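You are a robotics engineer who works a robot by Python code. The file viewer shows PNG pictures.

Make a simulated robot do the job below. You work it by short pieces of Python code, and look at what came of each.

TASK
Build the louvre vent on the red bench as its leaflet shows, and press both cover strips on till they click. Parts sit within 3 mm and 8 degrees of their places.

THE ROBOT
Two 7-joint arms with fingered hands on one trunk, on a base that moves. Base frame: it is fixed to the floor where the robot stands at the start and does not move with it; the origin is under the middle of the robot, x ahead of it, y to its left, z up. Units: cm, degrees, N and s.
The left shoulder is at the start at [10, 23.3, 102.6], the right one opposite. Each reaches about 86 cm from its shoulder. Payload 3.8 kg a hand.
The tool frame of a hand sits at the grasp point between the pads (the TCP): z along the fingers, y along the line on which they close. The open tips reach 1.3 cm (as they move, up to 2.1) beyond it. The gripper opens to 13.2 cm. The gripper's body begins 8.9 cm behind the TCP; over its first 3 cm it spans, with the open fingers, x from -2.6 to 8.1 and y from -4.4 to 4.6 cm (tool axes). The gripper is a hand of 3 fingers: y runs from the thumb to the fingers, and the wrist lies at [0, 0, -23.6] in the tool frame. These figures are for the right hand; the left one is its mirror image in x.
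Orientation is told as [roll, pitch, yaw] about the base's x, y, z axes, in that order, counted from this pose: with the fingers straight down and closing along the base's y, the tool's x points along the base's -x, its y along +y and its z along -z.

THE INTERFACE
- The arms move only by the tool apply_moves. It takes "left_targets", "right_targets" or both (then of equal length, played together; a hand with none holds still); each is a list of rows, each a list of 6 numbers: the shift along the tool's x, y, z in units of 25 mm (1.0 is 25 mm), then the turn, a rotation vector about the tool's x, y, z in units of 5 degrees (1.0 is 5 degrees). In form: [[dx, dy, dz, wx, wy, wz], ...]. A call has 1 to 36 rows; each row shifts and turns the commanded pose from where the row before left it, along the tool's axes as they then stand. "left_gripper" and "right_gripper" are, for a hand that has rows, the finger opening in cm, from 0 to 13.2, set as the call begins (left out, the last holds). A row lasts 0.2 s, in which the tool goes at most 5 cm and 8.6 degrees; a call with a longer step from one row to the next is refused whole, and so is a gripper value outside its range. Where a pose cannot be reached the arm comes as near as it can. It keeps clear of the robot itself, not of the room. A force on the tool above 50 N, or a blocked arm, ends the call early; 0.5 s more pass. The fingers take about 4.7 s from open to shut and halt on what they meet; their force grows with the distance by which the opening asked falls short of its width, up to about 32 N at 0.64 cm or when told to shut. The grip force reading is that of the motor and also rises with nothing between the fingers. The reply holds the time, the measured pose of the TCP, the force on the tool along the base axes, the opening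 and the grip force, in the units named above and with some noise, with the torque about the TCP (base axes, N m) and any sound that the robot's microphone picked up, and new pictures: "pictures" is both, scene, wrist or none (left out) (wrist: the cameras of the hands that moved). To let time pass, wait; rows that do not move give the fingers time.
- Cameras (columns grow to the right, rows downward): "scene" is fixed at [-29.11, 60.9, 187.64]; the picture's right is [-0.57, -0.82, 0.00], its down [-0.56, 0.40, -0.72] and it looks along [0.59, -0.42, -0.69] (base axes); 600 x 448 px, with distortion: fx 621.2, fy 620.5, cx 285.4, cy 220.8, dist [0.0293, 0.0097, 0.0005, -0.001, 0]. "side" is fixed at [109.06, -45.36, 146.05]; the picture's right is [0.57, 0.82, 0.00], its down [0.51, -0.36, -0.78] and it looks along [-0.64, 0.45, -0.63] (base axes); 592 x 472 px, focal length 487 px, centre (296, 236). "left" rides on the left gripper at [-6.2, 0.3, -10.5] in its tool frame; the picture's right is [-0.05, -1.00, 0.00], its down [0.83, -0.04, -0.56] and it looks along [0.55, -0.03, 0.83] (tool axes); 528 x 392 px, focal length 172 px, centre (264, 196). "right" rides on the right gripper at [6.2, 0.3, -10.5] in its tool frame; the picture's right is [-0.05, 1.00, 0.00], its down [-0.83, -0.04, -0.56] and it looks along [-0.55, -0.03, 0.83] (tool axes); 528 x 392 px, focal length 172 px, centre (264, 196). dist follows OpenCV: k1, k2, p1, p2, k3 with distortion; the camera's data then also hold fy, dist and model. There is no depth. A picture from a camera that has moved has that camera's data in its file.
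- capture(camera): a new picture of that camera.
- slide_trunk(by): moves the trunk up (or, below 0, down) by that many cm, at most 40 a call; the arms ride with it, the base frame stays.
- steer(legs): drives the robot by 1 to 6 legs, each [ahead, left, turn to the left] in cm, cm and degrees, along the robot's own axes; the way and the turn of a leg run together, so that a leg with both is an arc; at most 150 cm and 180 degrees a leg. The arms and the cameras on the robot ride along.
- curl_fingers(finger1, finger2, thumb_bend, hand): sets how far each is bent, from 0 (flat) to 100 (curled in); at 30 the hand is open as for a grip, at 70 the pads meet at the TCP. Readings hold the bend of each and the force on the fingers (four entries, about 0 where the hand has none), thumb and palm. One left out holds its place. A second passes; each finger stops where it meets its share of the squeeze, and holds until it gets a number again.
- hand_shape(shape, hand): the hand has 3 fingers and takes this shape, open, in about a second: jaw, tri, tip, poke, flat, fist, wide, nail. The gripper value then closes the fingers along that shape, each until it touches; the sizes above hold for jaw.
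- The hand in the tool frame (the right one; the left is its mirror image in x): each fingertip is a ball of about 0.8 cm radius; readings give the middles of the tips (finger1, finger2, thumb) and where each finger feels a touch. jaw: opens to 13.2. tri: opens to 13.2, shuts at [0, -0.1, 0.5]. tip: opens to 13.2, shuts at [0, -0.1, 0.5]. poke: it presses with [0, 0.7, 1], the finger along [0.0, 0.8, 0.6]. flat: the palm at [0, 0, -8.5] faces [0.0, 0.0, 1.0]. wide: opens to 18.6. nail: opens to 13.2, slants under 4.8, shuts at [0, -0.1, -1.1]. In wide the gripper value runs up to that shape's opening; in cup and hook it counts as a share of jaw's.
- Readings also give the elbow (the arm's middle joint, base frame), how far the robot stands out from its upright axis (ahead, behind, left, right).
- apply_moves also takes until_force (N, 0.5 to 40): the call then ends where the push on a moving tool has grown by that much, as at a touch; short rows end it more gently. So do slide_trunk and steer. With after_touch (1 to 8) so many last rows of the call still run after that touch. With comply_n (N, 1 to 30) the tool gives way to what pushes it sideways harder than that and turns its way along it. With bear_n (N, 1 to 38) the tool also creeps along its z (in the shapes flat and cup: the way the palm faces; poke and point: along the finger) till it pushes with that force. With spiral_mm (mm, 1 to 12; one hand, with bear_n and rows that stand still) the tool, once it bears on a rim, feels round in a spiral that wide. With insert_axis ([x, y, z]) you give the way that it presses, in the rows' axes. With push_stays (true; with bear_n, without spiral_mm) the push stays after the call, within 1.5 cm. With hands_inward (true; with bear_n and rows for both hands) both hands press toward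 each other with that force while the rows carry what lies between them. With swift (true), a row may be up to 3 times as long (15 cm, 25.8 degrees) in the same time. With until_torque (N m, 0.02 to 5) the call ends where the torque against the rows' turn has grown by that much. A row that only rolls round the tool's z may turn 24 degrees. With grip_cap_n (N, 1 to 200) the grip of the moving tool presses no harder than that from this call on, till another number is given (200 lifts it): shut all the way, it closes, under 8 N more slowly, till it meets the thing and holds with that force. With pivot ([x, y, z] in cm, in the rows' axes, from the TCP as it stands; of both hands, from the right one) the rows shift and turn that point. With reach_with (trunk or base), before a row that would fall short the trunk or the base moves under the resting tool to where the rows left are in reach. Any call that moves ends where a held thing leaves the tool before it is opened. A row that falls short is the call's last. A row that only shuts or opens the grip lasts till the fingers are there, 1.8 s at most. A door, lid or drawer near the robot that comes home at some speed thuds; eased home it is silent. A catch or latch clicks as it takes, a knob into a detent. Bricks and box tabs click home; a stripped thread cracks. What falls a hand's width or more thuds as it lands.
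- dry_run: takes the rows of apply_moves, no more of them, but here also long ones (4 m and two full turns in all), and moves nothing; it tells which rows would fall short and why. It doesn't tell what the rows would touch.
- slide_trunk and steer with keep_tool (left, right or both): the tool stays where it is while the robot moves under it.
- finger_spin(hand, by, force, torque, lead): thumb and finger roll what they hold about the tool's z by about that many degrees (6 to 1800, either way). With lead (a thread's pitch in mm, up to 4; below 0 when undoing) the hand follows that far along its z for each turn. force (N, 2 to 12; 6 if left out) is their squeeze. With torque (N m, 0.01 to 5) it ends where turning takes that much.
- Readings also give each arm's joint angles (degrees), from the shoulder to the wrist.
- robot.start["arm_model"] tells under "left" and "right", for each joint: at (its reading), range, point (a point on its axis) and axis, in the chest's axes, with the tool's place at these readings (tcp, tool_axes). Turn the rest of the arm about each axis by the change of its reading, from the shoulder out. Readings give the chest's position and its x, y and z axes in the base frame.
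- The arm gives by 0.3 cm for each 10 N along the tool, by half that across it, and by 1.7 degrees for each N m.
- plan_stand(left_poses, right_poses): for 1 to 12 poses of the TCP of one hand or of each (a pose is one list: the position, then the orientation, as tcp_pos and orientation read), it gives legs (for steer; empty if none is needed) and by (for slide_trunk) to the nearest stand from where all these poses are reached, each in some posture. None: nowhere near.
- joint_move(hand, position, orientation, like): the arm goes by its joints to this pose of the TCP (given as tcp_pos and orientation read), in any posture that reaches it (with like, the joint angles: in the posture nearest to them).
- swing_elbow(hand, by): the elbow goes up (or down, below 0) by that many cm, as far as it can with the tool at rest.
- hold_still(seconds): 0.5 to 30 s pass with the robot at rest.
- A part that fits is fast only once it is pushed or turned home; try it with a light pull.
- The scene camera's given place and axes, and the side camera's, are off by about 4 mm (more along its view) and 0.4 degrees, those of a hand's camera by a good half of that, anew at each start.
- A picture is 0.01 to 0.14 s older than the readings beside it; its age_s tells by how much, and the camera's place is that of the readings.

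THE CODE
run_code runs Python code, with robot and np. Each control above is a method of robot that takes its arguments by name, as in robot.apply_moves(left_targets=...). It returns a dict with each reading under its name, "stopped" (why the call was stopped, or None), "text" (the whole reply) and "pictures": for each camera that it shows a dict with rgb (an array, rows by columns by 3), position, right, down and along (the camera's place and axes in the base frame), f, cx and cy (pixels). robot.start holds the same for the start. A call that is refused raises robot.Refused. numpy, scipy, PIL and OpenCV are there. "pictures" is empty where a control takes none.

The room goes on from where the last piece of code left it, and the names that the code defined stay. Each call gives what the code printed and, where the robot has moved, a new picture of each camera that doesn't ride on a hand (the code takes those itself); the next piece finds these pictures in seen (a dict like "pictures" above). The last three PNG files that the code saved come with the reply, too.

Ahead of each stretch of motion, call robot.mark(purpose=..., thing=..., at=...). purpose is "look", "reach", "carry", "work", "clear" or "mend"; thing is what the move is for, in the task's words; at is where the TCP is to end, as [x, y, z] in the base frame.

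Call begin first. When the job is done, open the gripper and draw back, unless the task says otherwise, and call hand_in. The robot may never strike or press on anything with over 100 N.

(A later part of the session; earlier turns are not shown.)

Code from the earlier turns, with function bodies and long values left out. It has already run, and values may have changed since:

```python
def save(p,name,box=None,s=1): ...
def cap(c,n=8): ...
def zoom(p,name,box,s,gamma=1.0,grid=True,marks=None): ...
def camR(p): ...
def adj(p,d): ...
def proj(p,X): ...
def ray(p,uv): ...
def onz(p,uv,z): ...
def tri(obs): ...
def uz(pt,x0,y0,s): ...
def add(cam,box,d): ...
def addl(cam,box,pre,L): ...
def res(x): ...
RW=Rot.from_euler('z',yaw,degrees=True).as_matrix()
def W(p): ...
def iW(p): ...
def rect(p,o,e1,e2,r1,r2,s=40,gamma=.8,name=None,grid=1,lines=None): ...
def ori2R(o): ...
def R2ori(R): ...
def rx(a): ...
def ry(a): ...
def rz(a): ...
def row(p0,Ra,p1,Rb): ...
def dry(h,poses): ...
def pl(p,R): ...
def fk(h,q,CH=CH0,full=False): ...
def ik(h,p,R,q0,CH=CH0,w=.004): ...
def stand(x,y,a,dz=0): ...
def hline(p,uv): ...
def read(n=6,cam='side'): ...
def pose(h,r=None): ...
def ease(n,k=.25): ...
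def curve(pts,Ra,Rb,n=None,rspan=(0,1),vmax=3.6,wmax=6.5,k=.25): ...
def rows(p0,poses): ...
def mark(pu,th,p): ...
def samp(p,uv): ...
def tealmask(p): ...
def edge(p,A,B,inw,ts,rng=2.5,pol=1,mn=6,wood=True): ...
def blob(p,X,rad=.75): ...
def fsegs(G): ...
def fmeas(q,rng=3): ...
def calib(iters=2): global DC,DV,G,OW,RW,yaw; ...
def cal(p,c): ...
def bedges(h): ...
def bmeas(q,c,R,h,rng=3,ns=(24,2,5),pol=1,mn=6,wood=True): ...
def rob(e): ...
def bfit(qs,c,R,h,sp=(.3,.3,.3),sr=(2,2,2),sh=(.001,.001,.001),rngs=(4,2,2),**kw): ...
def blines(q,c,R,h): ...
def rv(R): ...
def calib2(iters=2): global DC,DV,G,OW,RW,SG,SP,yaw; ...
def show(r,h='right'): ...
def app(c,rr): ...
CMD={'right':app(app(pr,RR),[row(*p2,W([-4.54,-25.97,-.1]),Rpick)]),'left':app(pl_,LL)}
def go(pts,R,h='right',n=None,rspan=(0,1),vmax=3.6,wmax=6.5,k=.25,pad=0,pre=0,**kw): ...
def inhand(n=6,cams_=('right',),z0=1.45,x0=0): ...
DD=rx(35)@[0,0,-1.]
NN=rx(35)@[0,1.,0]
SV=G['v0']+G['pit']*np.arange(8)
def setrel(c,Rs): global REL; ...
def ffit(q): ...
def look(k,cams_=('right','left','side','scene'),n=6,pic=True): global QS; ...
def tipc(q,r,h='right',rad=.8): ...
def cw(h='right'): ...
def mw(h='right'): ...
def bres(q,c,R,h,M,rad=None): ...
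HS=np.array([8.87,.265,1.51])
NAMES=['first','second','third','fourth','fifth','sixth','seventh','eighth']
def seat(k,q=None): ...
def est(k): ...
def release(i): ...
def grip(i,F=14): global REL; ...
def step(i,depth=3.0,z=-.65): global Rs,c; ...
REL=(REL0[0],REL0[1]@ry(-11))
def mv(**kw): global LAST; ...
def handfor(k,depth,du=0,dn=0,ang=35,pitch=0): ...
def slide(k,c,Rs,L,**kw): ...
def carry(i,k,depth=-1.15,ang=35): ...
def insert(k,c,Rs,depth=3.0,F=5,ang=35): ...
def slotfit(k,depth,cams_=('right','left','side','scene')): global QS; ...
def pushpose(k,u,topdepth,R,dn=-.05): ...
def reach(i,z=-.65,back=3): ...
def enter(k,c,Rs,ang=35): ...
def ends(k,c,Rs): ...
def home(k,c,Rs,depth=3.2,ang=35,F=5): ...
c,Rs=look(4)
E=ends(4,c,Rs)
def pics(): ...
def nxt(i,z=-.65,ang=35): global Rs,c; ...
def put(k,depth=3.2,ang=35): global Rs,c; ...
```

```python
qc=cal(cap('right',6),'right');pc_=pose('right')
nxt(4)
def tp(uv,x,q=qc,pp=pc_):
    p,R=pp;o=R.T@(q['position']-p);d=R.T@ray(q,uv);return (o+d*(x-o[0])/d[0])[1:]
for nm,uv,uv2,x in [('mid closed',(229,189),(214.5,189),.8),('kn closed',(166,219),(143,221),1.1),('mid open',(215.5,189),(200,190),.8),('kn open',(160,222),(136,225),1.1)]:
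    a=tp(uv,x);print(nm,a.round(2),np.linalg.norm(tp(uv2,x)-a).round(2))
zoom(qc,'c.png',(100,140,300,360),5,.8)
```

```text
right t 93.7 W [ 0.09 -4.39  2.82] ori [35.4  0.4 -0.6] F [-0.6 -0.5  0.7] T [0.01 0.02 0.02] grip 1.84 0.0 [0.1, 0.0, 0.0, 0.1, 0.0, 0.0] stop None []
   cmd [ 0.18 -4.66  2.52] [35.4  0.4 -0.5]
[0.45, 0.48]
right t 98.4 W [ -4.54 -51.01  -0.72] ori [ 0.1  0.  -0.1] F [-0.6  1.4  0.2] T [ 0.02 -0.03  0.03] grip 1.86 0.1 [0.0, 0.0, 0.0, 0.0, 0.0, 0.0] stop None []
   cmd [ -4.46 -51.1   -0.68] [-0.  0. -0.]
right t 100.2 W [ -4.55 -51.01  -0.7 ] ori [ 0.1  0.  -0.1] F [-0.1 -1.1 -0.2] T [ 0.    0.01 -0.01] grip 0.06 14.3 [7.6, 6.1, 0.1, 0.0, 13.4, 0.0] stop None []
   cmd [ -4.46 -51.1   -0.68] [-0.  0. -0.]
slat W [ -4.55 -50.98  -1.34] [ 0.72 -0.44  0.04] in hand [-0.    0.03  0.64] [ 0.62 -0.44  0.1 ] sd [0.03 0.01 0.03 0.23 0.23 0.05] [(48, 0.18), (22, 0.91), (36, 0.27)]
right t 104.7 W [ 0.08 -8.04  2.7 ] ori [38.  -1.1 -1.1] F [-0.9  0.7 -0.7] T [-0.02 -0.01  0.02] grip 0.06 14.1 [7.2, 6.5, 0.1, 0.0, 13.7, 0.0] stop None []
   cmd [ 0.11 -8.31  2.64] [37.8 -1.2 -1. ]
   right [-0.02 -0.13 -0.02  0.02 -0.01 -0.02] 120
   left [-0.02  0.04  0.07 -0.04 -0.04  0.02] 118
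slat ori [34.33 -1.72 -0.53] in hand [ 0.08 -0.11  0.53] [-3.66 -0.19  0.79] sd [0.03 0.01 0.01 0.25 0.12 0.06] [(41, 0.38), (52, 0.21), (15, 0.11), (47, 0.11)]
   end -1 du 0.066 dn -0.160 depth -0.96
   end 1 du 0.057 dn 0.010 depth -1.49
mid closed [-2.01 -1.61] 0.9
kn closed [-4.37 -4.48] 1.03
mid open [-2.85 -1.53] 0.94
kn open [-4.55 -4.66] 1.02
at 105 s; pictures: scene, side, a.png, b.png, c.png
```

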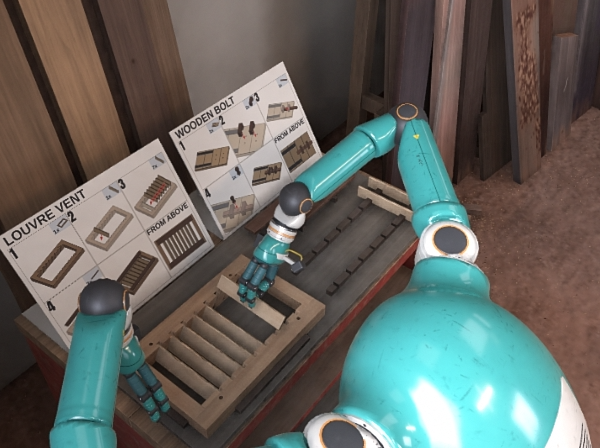

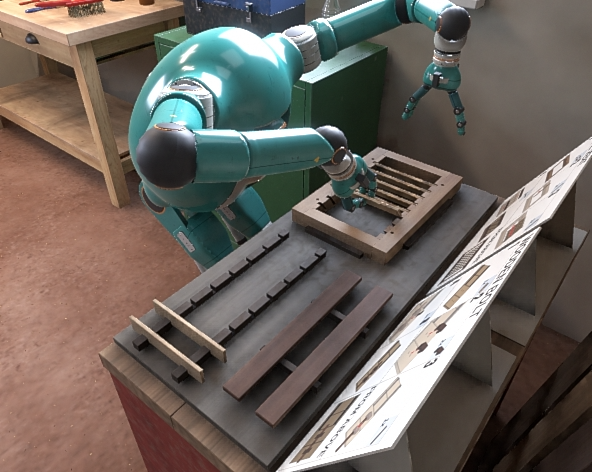

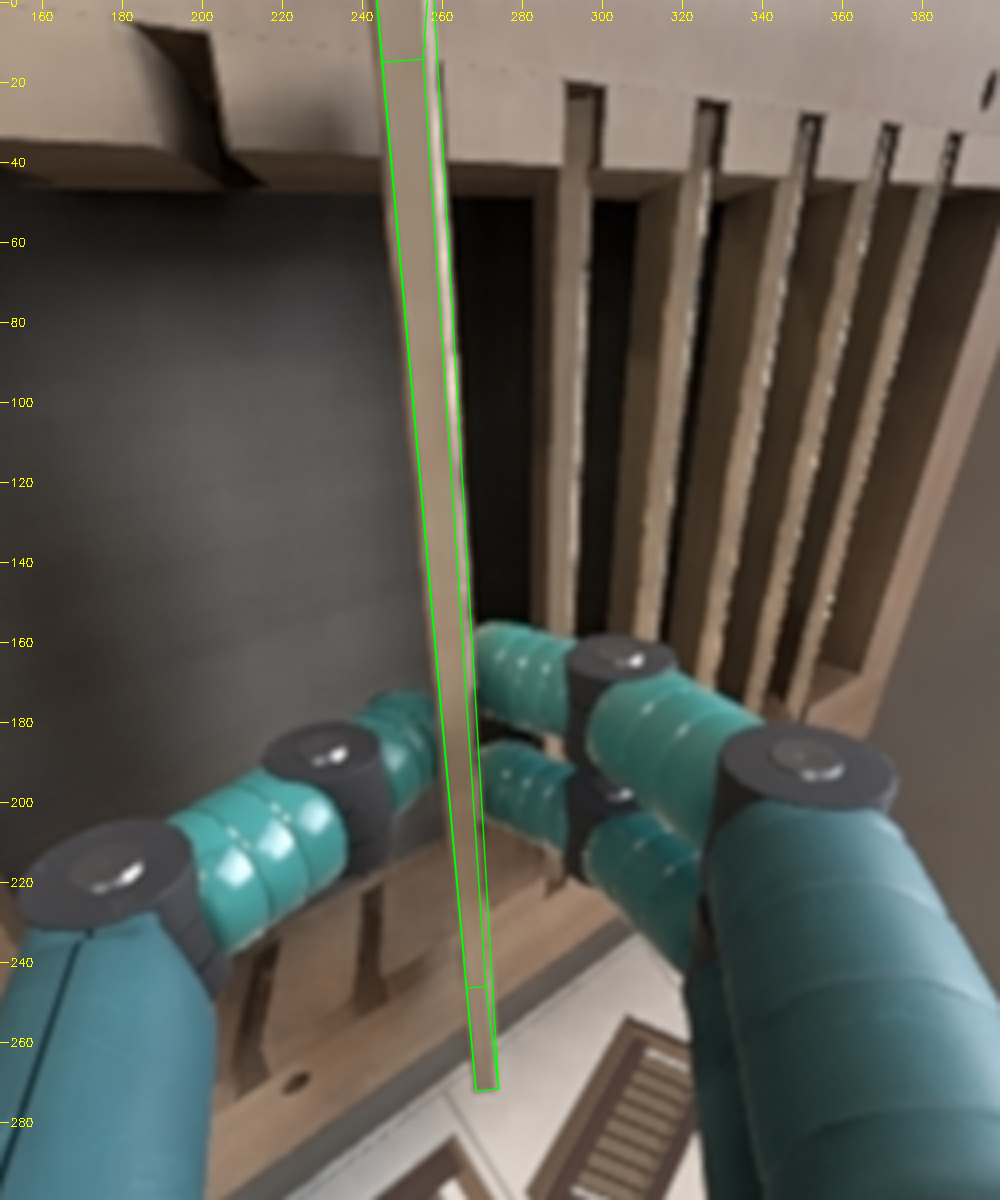

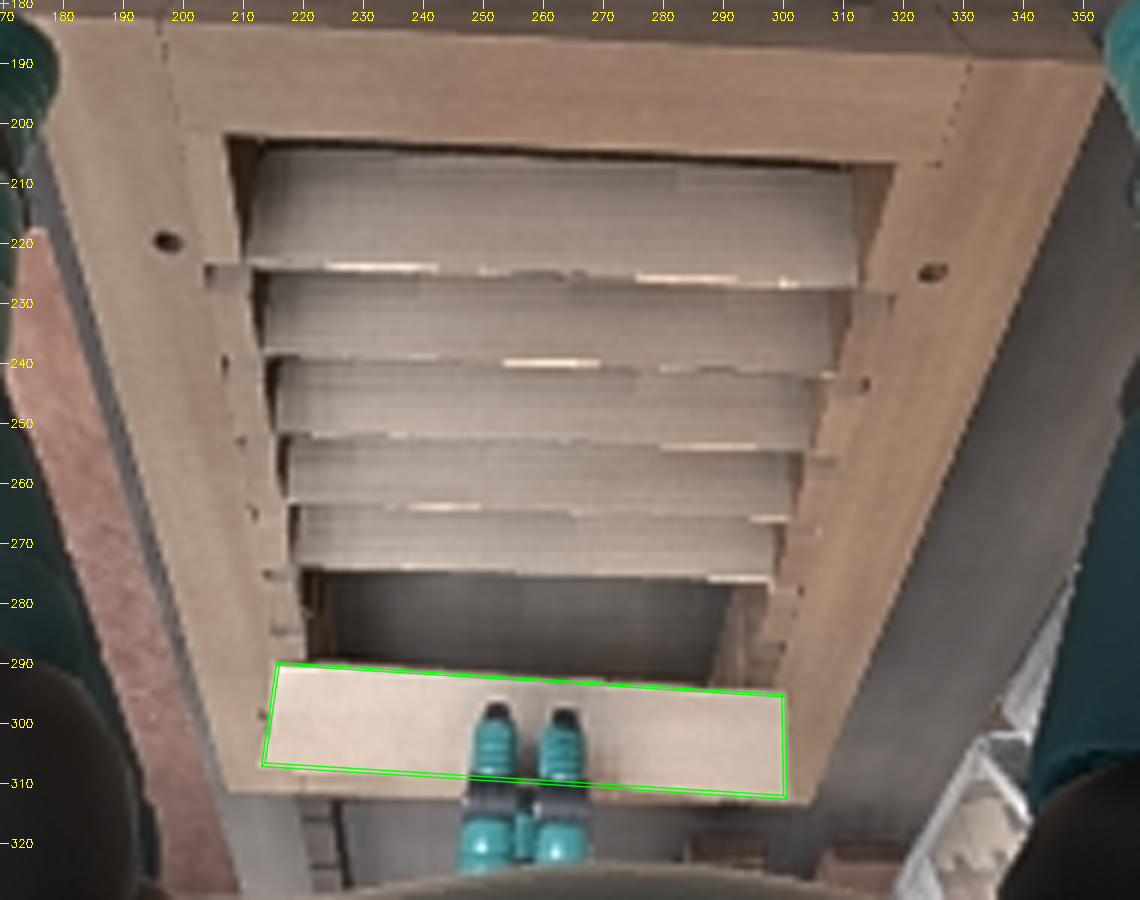

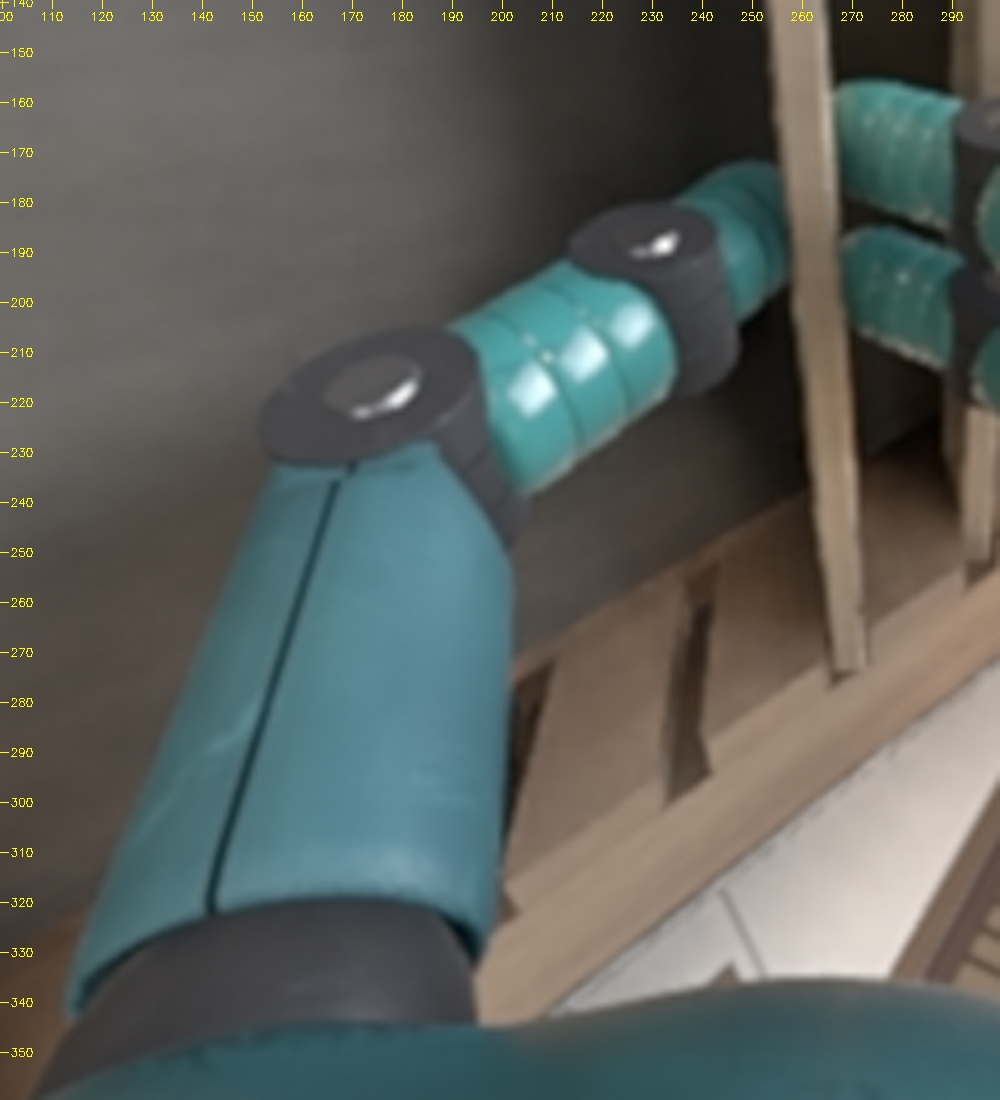

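```python
def thumbclear(p,tilt,op):
    a=np.array([[-.75,.4,.8],[-1.95,-1.55,.92],[-4.05,-4.45,1.05],[-2.4,-9.5,1.15]]);b=np.array([[-1.65,.42,.8],[-2.85,-1.5,.92],[-4.6,-4.6,1.05],[-2.4,-9.5,1.15]])
    J=a+(b-a)*op;t=np.linspace(0,3,61);S=np.array([np.interp(t,range(4),J[:,i]) for i in range(3)]).T
    cs,sn=np.cos(np.radians(tilt)),np.sin(np.radians(tilt))
    v=p[1]+S[:,0]*cs+S[:,1]*sn;z=p[2]+S[:,0]*sn-S[:,1]*cs
    return (np.hypot(np.maximum(0,np.maximum(v+15.51,-18.53-v)),np.maximum(z,0))-S[:,2]).min()
print('slot2',thumbclear(handfor(2,3.2)[0],38,1))
put(2)
for k in(1,0):
  for ext in(2.15,2.5):
    for tilt in(37,33,29,25):
        print(k,ext,tilt,[(D,round(thumbclear(np.array([0,SV[k],0])+DD*(D-ext)+NN*.1,tilt,0),2),round(thumbclear(np.array([0,SV[k],0])+DD*(D-ext)+NN*.4,tilt,.7),2)) for D in(1,1.5,2,2.5,3.2)].__repr__().replace('np.float64',''))
```

```text
slot2 2.2238125038090013
right t 105.7 W [ 0.04 -7.61  1.87] ori [38.4 -0.8 -1.6] F [ 0.4  0.4 -0.7] T [-0.02 -0.04 -0.02] grip 0.06 13.9 [7.1, 6.5, 0.1, 0.1, 13.8, 0.0] stop None []
   cmd [ 0.11 -7.64  1.77] [38.5 -0.8 -1.5]
   right [-0.01  0.   -0.02  0.06 -0.05 -0.08] 116
   left [-0.01  0.05  0.07 -0.01 -0.06  0.01] 125
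slat ori [34.54 -1.28 -1.01] in hand [ 0.04 -0.02  0.68] [-3.85 -0.06  0.72] sd [0.02 0.01 0.01 0.22 0.12 0.05] [(44, 0.2), (56, 0.14), (21, 0.14), (46, 0.29)]
   end -1 du 0.066 dn -0.071 depth 0.10
   end 1 du 0.059 dn -0.100 depth -0.41
right t 107.9 W [ 0.1  -5.58 -0.79] ori [39.2  0.3 -0.7] F [-1.3 -0.5 -0.2] T [-0.02 -0.03 -0.01] grip 0.06 13.6 [6.8, 7.3, 0.0, 0.0, 14.5, 0.0] stop None []
   cmd [ 0.11 -5.66 -0.94] [38.9  0.4 -0.5]
   kin end -1 du 0.071 dn 0.085 depth 3.22
   kin end 1 du 0.070 dn 0.088 depth 3.16
[0.24, -0.05]
1 2.15 37 [(1, (0.85), (0.73)), (1.5, (0.52), (0.45)), (2, (0.2), (0.15)), (2.5, (-0.12), (-0.14)), (3.2, (-0.29), (-0.39))]
1 2.15 33 [(1, (1.18), (1.07)), (1.5, (0.89), (0.81)), (2, (0.59), (0.54)), (2.5, (0.3), (0.28)), (3.2, (0.01), (-0.04))]
1 2.15 29 [(1, (1.5), (1.38)), (1.5, (1.24), (1.15)), (2, (0.98), (0.92)), (2.5, (0.71), (0.69)), (3.2, (0.39), (0.37))]
1 2.15 25 [(1, (1.81), (1.68)), (1.5, (1.58), (1.48)), (2, (1.34), (1.28)), (2.5, (1.11), (1.08)), (3.2, (0.8), (0.81))]
1 2.5 37 [(1, (1.07), (0.94)), (1.5, (0.75), (0.65)), (2, (0.43), (0.36)), (2.5, (0.11), (0.07)), (3.2, (-0.28), (-0.33))]
1 2.5 33 [(1, (1.39), (1.25)), (1.5, (1.09), (0.99)), (2, (0.8), (0.73)), (2.5, (0.51), (0.47)), (3.2, (0.11), (0.1))]
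1 2.5 29 [(1, (1.69), (1.54)), (1.5, (1.43), (1.31)), (2, (1.16), (1.08)), (2.5, (0.89), (0.85)), (3.2, (0.53), (0.53))]
1 2.5 25 [(1, (1.98), (1.82)), (1.5, (1.74), (1.62)), (2, (1.51), (1.42)), (2.5, (1.27), (1.22)), (3.2, (0.94), (0.95))]
0 2.15 37 [(1, (-0.08), (-0.38)), (1.5, (-0.38), (-0.67)), (2, (-0.68), (-0.91)), (2.5, (-0.94), (-0.96)), (3.2, (-1.01), (-1.01))]
0 2.15 33 [(1, (0.02), (-0.26)), (1.5, (-0.25), (-0.53)), (2, (-0.52), (-0.8)), (2.5, (-0.8), (-0.93)), (3.2, (-0.97), (-0.98))]
0 2.15 29 [(1, (0.11), (-0.16)), (1.5, (-0.13), (-0.4)), (2, (-0.37), (-0.64)), (2.5, (-0.62), (-0.87)), (3.2, (-0.95), (-0.96))]
0 2.15 25 [(1, (0.2), (-0.06)), (1.5, (-0.01), (-0.27)), (2, (-0.22), (-0.48)), (2.5, (-0.44), (-0.69)), (3.2, (-0.75), (-0.92))]
0 2.5 37 [(1, (0.12), (-0.17)), (1.5, (-0.17), (-0.47)), (2, (-0.47), (-0.76)), (2.5, (-0.76), (-0.93)), (3.2, (-0.97), (-0.99))]
0 2.5 33 [(1, (0.2), (-0.07)), (1.5, (-0.06), (-0.35)), (2, (-0.33), (-0.62)), (2.5, (-0.6), (-0.87)), (3.2, (-0.95), (-0.96))]
0 2.5 29 [(1, (0.28), (0.01)), (1.5, (0.04), (-0.23)), (2, (-0.2), (-0.47)), (2.5, (-0.44), (-0.71)), (3.2, (-0.81), (-0.94))]
0 2.5 25 [(1, (0.34), (0.09)), (1.5, (0.13), (-0.12)), (2, (-0.07), (-0.34)), (2.5, (-0.28), (-0.54)), (3.2, (-0.6), (-0.81))]
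at 108 s; pictures: scene, side, a.png, b.png
```

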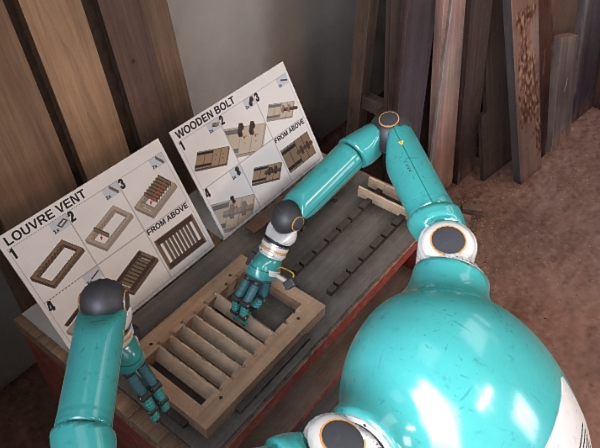

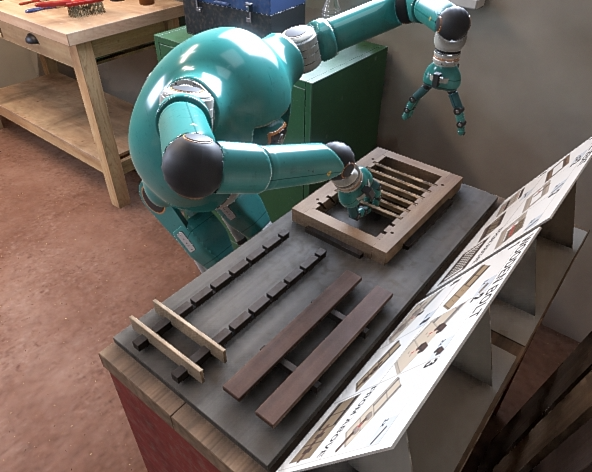

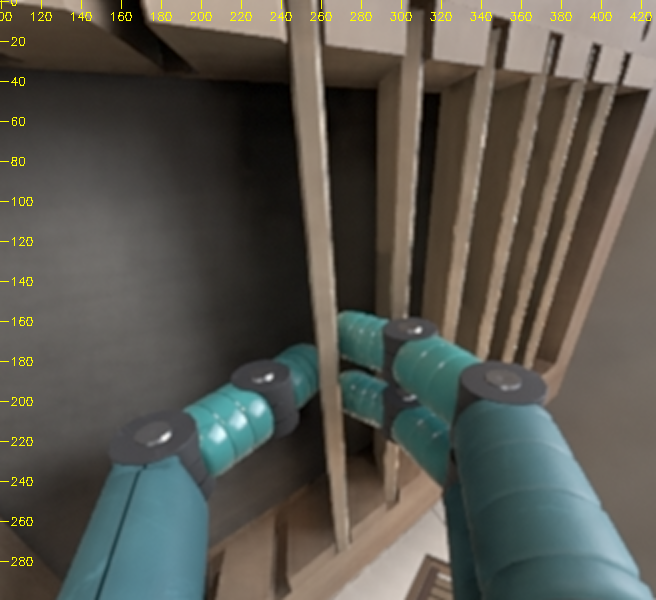

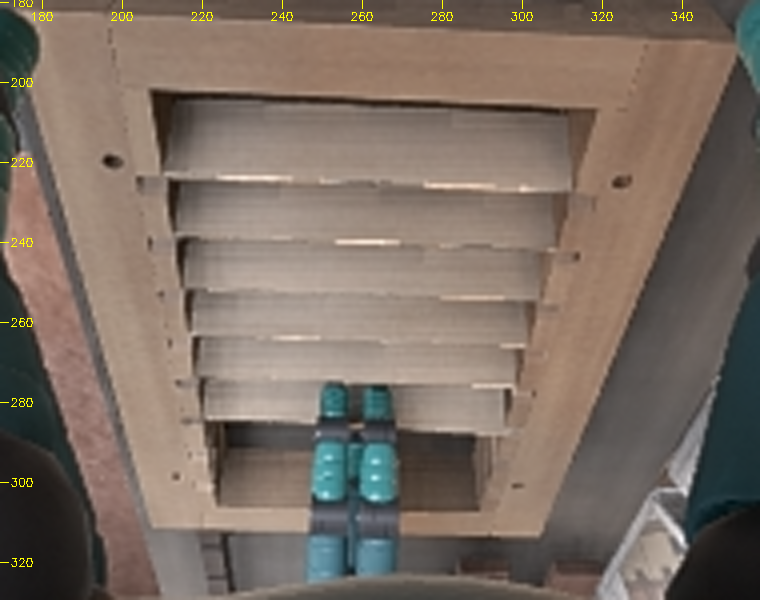

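```python
nxt(5,z=-.5,ang=31)
```

```text
right t 110.4 W [ 0.13 -7.82  2.56] ori [39.3  0.4 -0.7] F [0.5 0.3 0.5] T [-0.05 -0.02  0.  ] grip 1.98 0.1 [0.0, 0.1, 0.0, 0.0, 0.1, 0.0] stop None []
   cmd [ 0.11 -8.07  2.5 ] [38.9  0.4 -0.5]
[0.44, 0.44]
right t 115.1 W [ -4.61 -55.93  -0.63] ori [ 0.1 -0.1  0.1] F [ 0.5 -0.6 -0.2] T [0. 0. 0.] grip 1.94 0.1 [0.0, 0.0, 0.0, 0.0, 0.1, 0.0] stop None []
   cmd [ -4.5  -56.1   -0.53] [-0.  0. -0.]
right t 117.1 W [ -4.6  -55.89  -0.78] ori [-0.  -0.1  0. ] F [ 0.7 -2.9  0.6] T [-0.03  0.02 -0.02] grip 0.06 14.5 [5.7, 7.1, 0.0, 0.0, 15.6, 0.1] stop None []
   cmd [ -4.5  -56.1   -0.53] [-0.  0. -0.]
slat W [ -4.54 -55.92  -1.42] [-7.44  0.13 -0.03] in hand [-0.06 -0.03  0.63] [-7.44  0.24 -0.06] sd [0.03 0.01 0.03 0.22 0.23 0.05] [(37, 0.11), (14, 0.18), (37, 0.07)]
right t 121.6 W [ -0.   -11.33   2.85] ori [34.1 -2.2 -1. ] F [ 0.3 -1.   0.1] T [ 0.02 -0.01  0.01] grip 0.1 13.9 [7.1, 7.2, 0.0, 0.0, 14.5, 0.1] stop None []
   cmd [  0.09 -11.49   2.7 ] [33.8 -2.  -1.1]
   right [-0.14 -0.01 -0.02  0.02 -0.11 -0.01] 119
   left [-0.    0.05  0.07 -0.02 -0.06 -0.01] 112
slat ori [31.32 -1.34 -0.87] in hand [-0.02  0.09  0.72] [-2.78  0.77 -0.39] sd [0.03 0.01 0.01 0.26 0.11 0.06] [(43, 0.33), (55, 0.12), (21, 0.54), (45, 0.28)]
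   end -1 du 0.094 dn 0.188 depth -0.85
   end 1 du 0.087 dn 0.206 depth -1.34
at 122 s; pictures: scene, side, a.png, b.png
```

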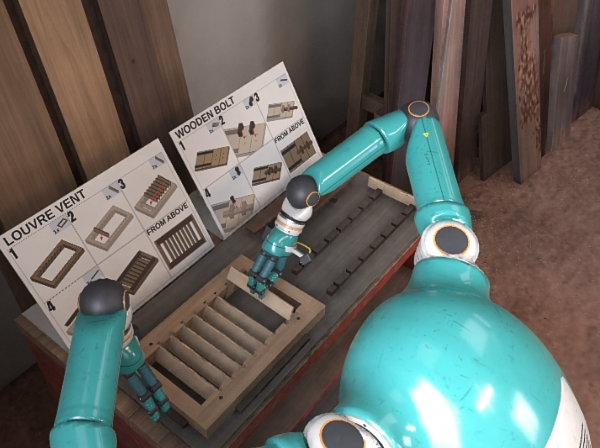

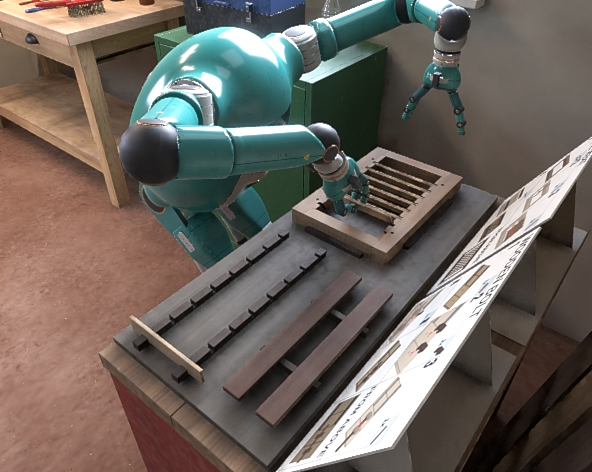

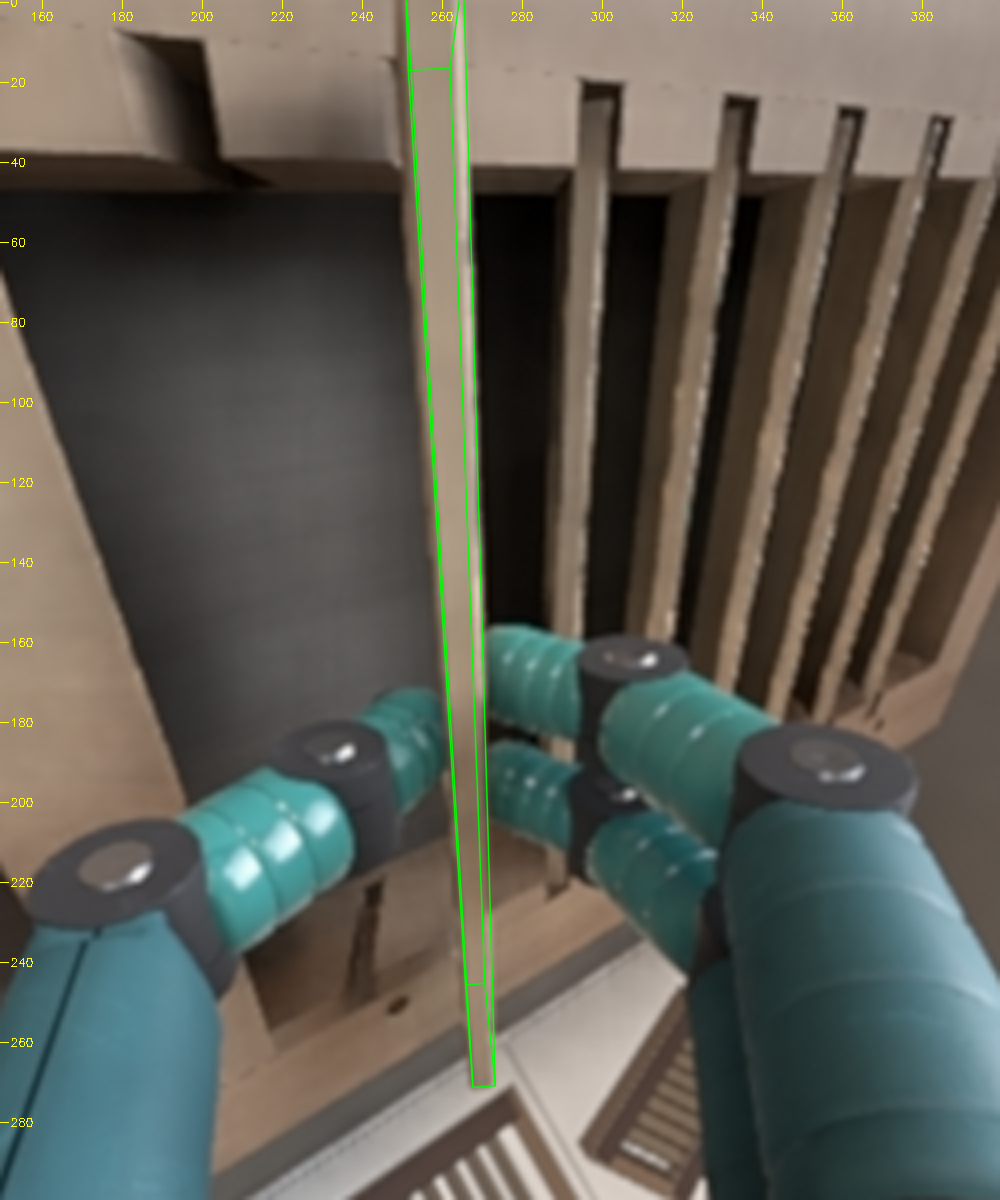

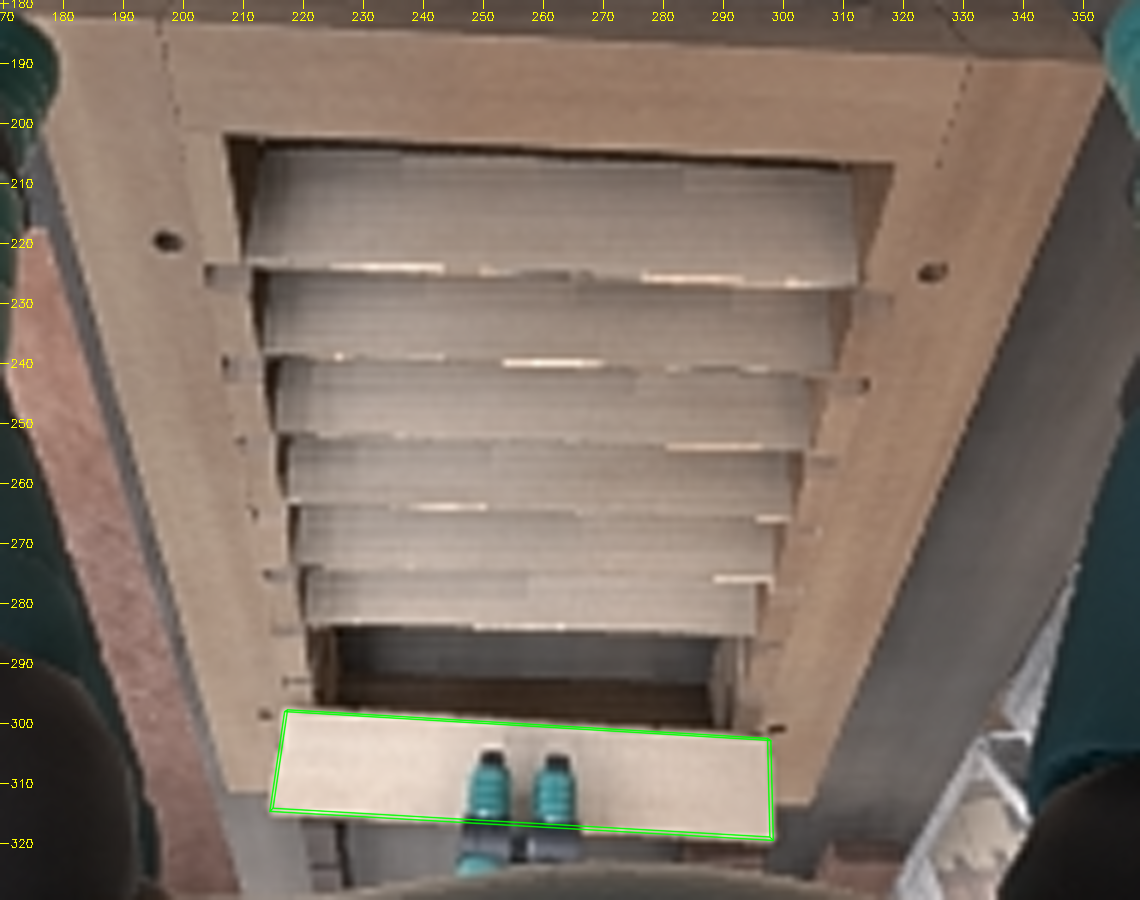

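```python
k=1
enter(k,c,Rs,30);c,Rs=look(k);E=ends(k,c,Rs)
if abs(E[:,:2]).max()<.3 and E[0,2]>E[1,2]+.2:
    d0=E[:,2].mean();setrel(c,Rs);ih=R2ori(RW.T@handfor(k,0,0,0,30)[1])[0]-30;print(ih)
    L=[(d0+.05,-.04,0,32.5-ih,-1.6),(d0+.3,-.05,-.02,32-ih,-1.1),(.55,-.04,-.04,31.5-ih,-.4),(1.0,-.02,-.07,31-ih,0),(1.5,0,-.12,30-ih,0),(2.0,0,-.18,29-ih,0),(2.5,0,-.24,28.5-ih,0),(2.85,0,-.26,28.5-ih,0),(3.15,0,-.28,28.5-ih,0)]
    print([round(float(thumbclear(handfor(k,*a)[0],a[3]+ih,0)),2) for a in L])
    r=slide(k,c,Rs,L,until_force=6);est(k);print(seat(k));pics()
```

```text
right t 122.8 W [ -0.05 -10.81   1.86] ori [32.8 -2.2 -1. ] F [-0.6  0.1 -0.3] T [-0.01 -0.03  0.  ] grip 0.11 13.5 [7.3, 7.4, 0.0, 0.1, 14.2, 0.0] stop None []
   cmd [  0.05 -11.05   1.81] [32.5 -2.1 -1. ]
   right [-0.13  0.03  0.    0.03 -0.03  0.03] 118
   left [-0.01  0.05  0.08 -0.02 -0.06  0.  ] 120
slat ori [29.99 -1.24 -1.3 ] in hand [-0.01 -0.02  0.61] [-2.82  0.64 -0.79] sd [0.03 0.01 0.01 0.24 0.12 0.05] [(47, 0.35), (49, 0.15), (19, 0.13), (45, 0.11)]
   end -1 du 0.036 dn -0.060 depth 0.17
   end 1 du 0.028 dn -0.170 depth -0.38
2.8179482457695997
[1.89, 1.78, 1.61, 1.38, 1.18, 0.98, 0.73, 0.53, 0.4]
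right t 125.1 W [-0.06 -9.07 -0.73] ori [28.8 -1.   0.2] F [0.3 1.9 2.2] T [ 0.04 -0.01  0.01] grip 0.11 13.8 [7.9, 8.0, 0.1, 0.0, 13.5, 0.0] stop None []
   cmd [ 0.08 -9.18 -0.87] [28.2 -0.8  0.3]
   kin end -1 du -0.039 dn -0.303 depth 3.02
   kin end 1 du -0.040 dn -0.334 depth 2.98
[0.11, 0.07]
at 125 s; pictures: scene, side, a.png, b.png
```

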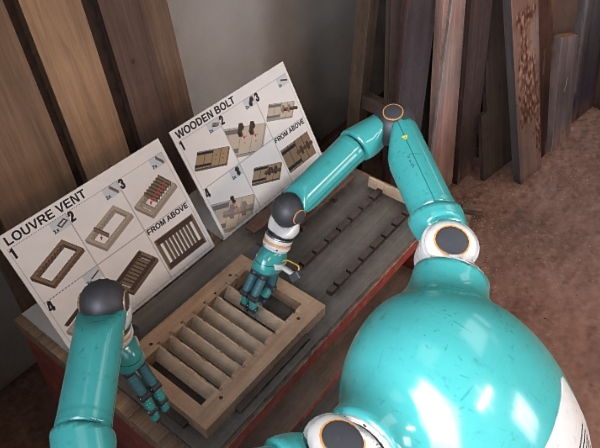

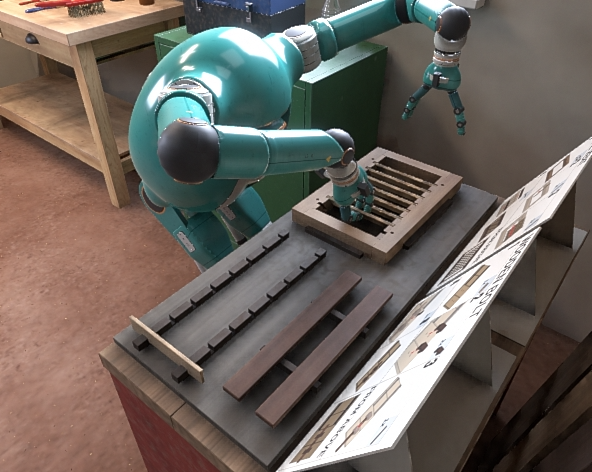

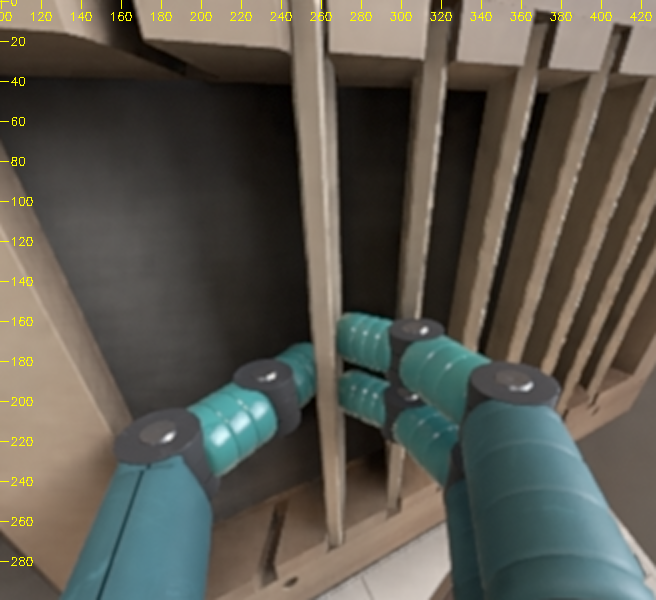

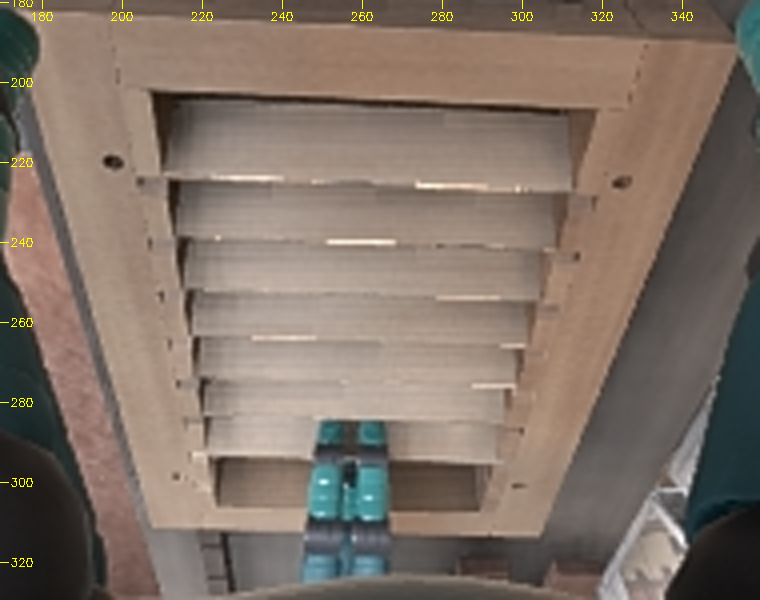

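```python
def release2(i,op,dn,back):
    p=cw();R=CMD['right'][1];e=p+NN*dn+back;mark('clear',NAMES[i]+' slat',e)
    ps=[p,p+NN*dn*.5,p+NN*dn]+[p+NN*dn+back*f for f in ease(4)]
    return mv(right_targets=rows(CMD['right'],[(W(x),R) for x in ps]),right_gripper=op)
release2(6,1.9,.2,-DD*4.2+NN*.2);s=seat(1);print(s);c,Rs=slotfit(1,3.45,('right','side'))
if None not in s and min(s)>.3:
    r=reach(7,-.35);grip(7);r=carry(7,0,ang=24)
    if not r['stopped']: c,Rs=look(0)
```

```text
right t 127.7 W [ -0.01 -11.04   2.73] ori [28.4 -0.8  0.2] F [0.3 0.  0.4] T [0.02 0.01 0.01] grip 1.85 0.0 [0.1, 0.0, 0.0, 0.0, 0.0, 0.0] stop None []
   cmd [  0.08 -11.26   2.8 ] [28.2 -0.8  0.3]
[0.38, 0.42]
slat ori [38.08  1.18  0.56] [(54, 0.11), (20, 0.21)]
   end -1 du -0.023 dn 0.121 depth 3.10
   end 1 du -0.028 dn 0.054 depth 3.49
right t 132.7 W [ -4.58 -60.92  -0.53] ori [0.5 0.  0.2] F [-0.6 -1.   0.4] T [-0.03  0.01 -0.02] grip 1.85 0.1 [0.0, 0.0, 0.0, 0.0, 0.1, 0.0] stop None []
   cmd [ -4.47 -61.1   -0.38] [-0.  0.  0.]
right t 134.7 W [ -4.59 -60.92  -0.54] ori [0.5 0.  0.2] F [-0.1 -0.4  0.1] T [0.   0.01 0.  ] grip 0.25 14.3 [6.7, 5.9, 0.0, 0.0, 12.4, 0.1] stop None []
   cmd [ -4.47 -61.1   -0.38] [-0.  0.  0.]
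slat W [ -4.53 -60.99  -1.28] [ 0.45 -0.55  0.33] in hand [-0.06 -0.08  0.73] [-0.05 -0.55  0.1 ] sd [0.03 0.01 0.03 0.21 0.21 0.05] [(50, 0.18), (17, 0.28), (37, 0.17)]
right t 139.2 W [  0.11 -14.75   3.16] ori [27.  -1.1 -0.5] F [ 0.  -0.3 -0.4] T [-0.03  0.02  0.02] grip 0.25 13.5 [6.7, 5.9, 0.0, 0.0, 12.7, 0.0] stop None []
   cmd [  0.08 -14.72   3.05] [26.8 -1.3 -0.8]
   right [ 0.12 -0.13 -0.05  0.   -0.04  0.03] 121
   left [-0.   -0.03  0.01  0.02 -0.06  0.01] 130
slat ori [22.88 -1.6   0.  ] in hand [-0.03 -0.09  0.84] [-4.11 -0.26  0.63] sd [0.02 0.01 0.01 0.21 0.13 0.05] [(46, 0.18), (43, 0.09), (23, 0.13), (43, 0.21)]
   end -1 du 0.201 dn -0.285 depth -1.09
   end 1 du 0.194 dn 0.000 depth -1.50
at 139 s; pictures: scene, side, a.png, b.png
```

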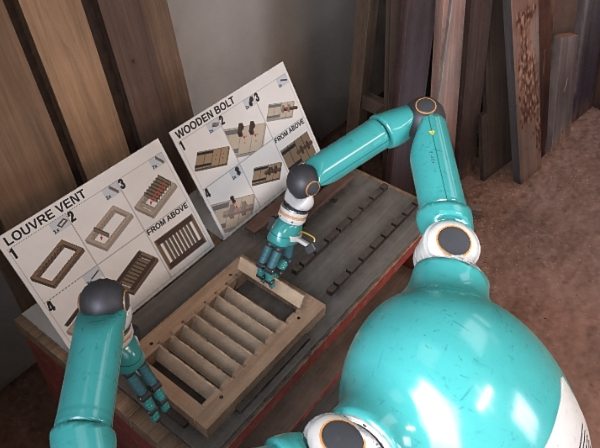

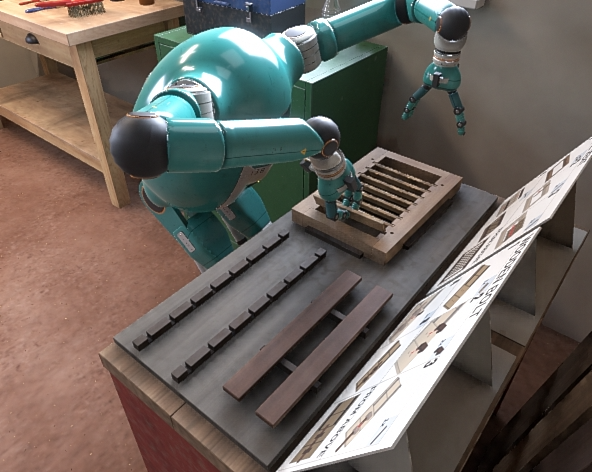

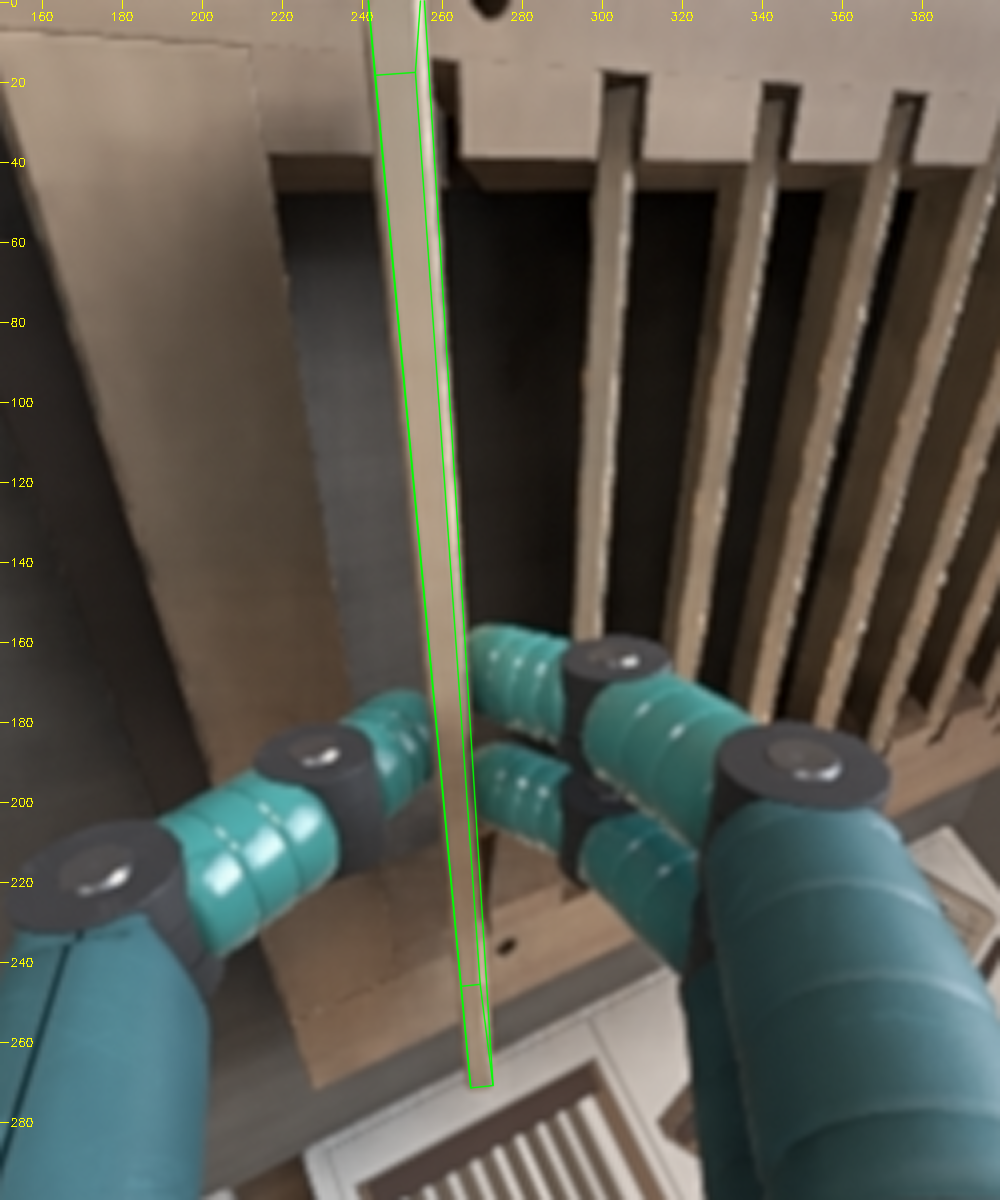

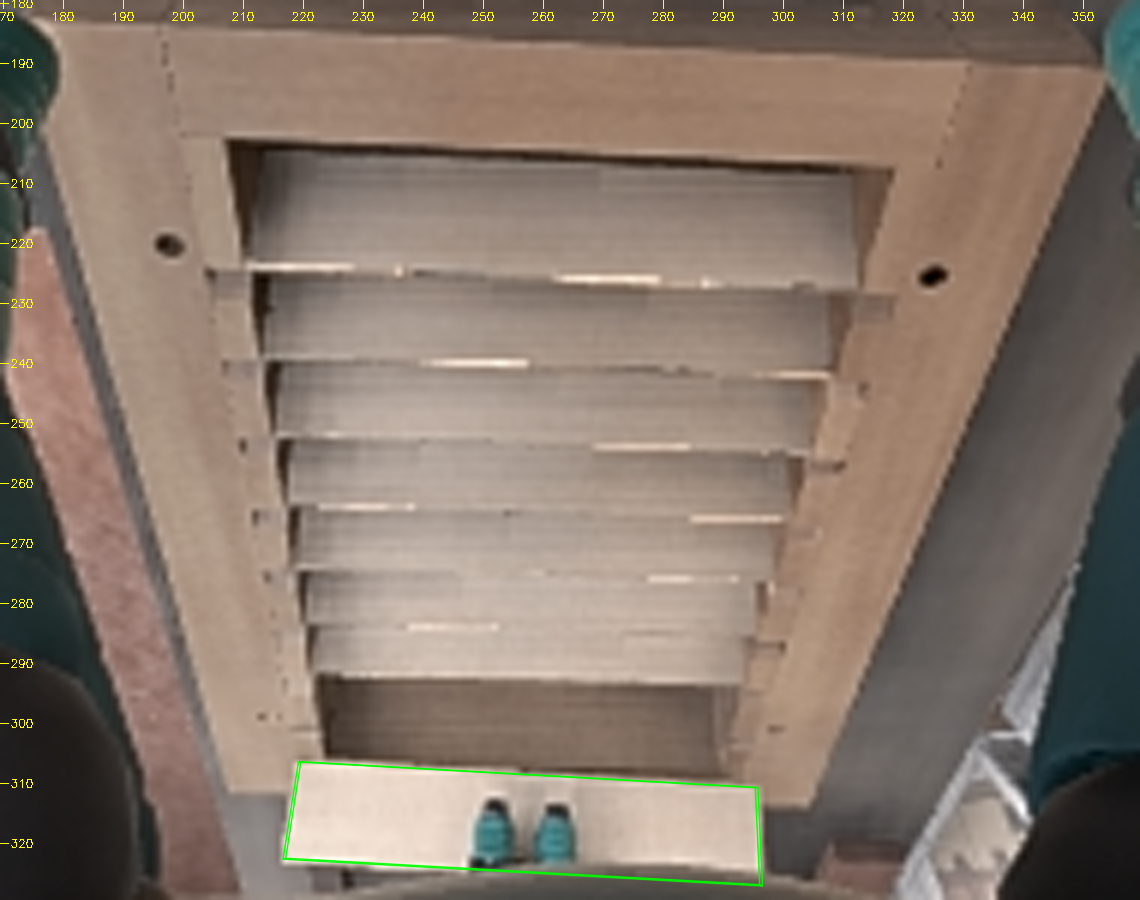

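```python
def handfor(k,depth,du=0,dn=0,ang=35,pitch=0):
    Rs=RW@rx(35)@ry(pitch)@rx(ang-35);b=W(np.array([du,SV[k],0])+DD*depth+NN*dn);c=b+Rs@[0,0,HS[2]]
    R=Rs@REL[1].T;return iW(c-R@REL[0]),R
k=0
enter(k,c,Rs,22);c,Rs=look(k);E=ends(k,c,Rs)
d0=E[:,2].mean();setrel(c,Rs);ih=R2ori(RW.T@handfor(k,0,0,0,30)[1])[0]-30;print(ih)
L=[(d0+.05,-.04,0,25.5-ih,-1.6),(d0+.3,-.05,-.04,24.5-ih,-1.1),(.55,-.04,-.08,23-ih,-.4),(.9,-.02,-.13,21.5-ih,0),(1.3,0,-.25,20-ih,0),(1.7,0,-.42,18.5-ih,0)]
print([round(float(thumbclear(handfor(k,*a)[0],a[3]+ih,0)),2) for a in L],thumbclear(handfor(k,*L[-1])[0]+NN*.3,18.5,.7))
```

```text
right t 140.3 W [ -0.08 -13.85   2.11] ori [26.3 -1.1 -1.4] F [ 0.   0.5 -0.5] T [ 0.    0.01 -0.03] grip 0.23 14.0 [6.7, 6.1, 0.1, 0.1, 12.8, 0.0] stop None []
   cmd [ -0.07 -13.89   2.19] [25.9 -1.1 -1.7]
   right [ 0.1   0.05 -0.07  0.05 -0.   -0.04] 138
   left [ 0.   -0.04  0.01  0.   -0.07  0.  ] 116
slat ori [21.88 -1.57 -1.  ] in hand [ 0.01 -0.06  0.69] [-4.41 -0.28  0.52] sd [0.03 0.01 0.01 0.21 0.12 0.05] [(46, 0.16), (51, 0.08), (15, 0.19), (42, 0.29)]
   end -1 du -0.014 dn -0.011 depth 0.22
   end 1 du -0.023 dn 0.015 depth -0.35
4.406066107584543
[1.01, 0.91, 0.81, 0.71, 0.53, 0.33] 0.08320448332298613
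at 140 s; pictures: scene, side, a.png, b.png
```

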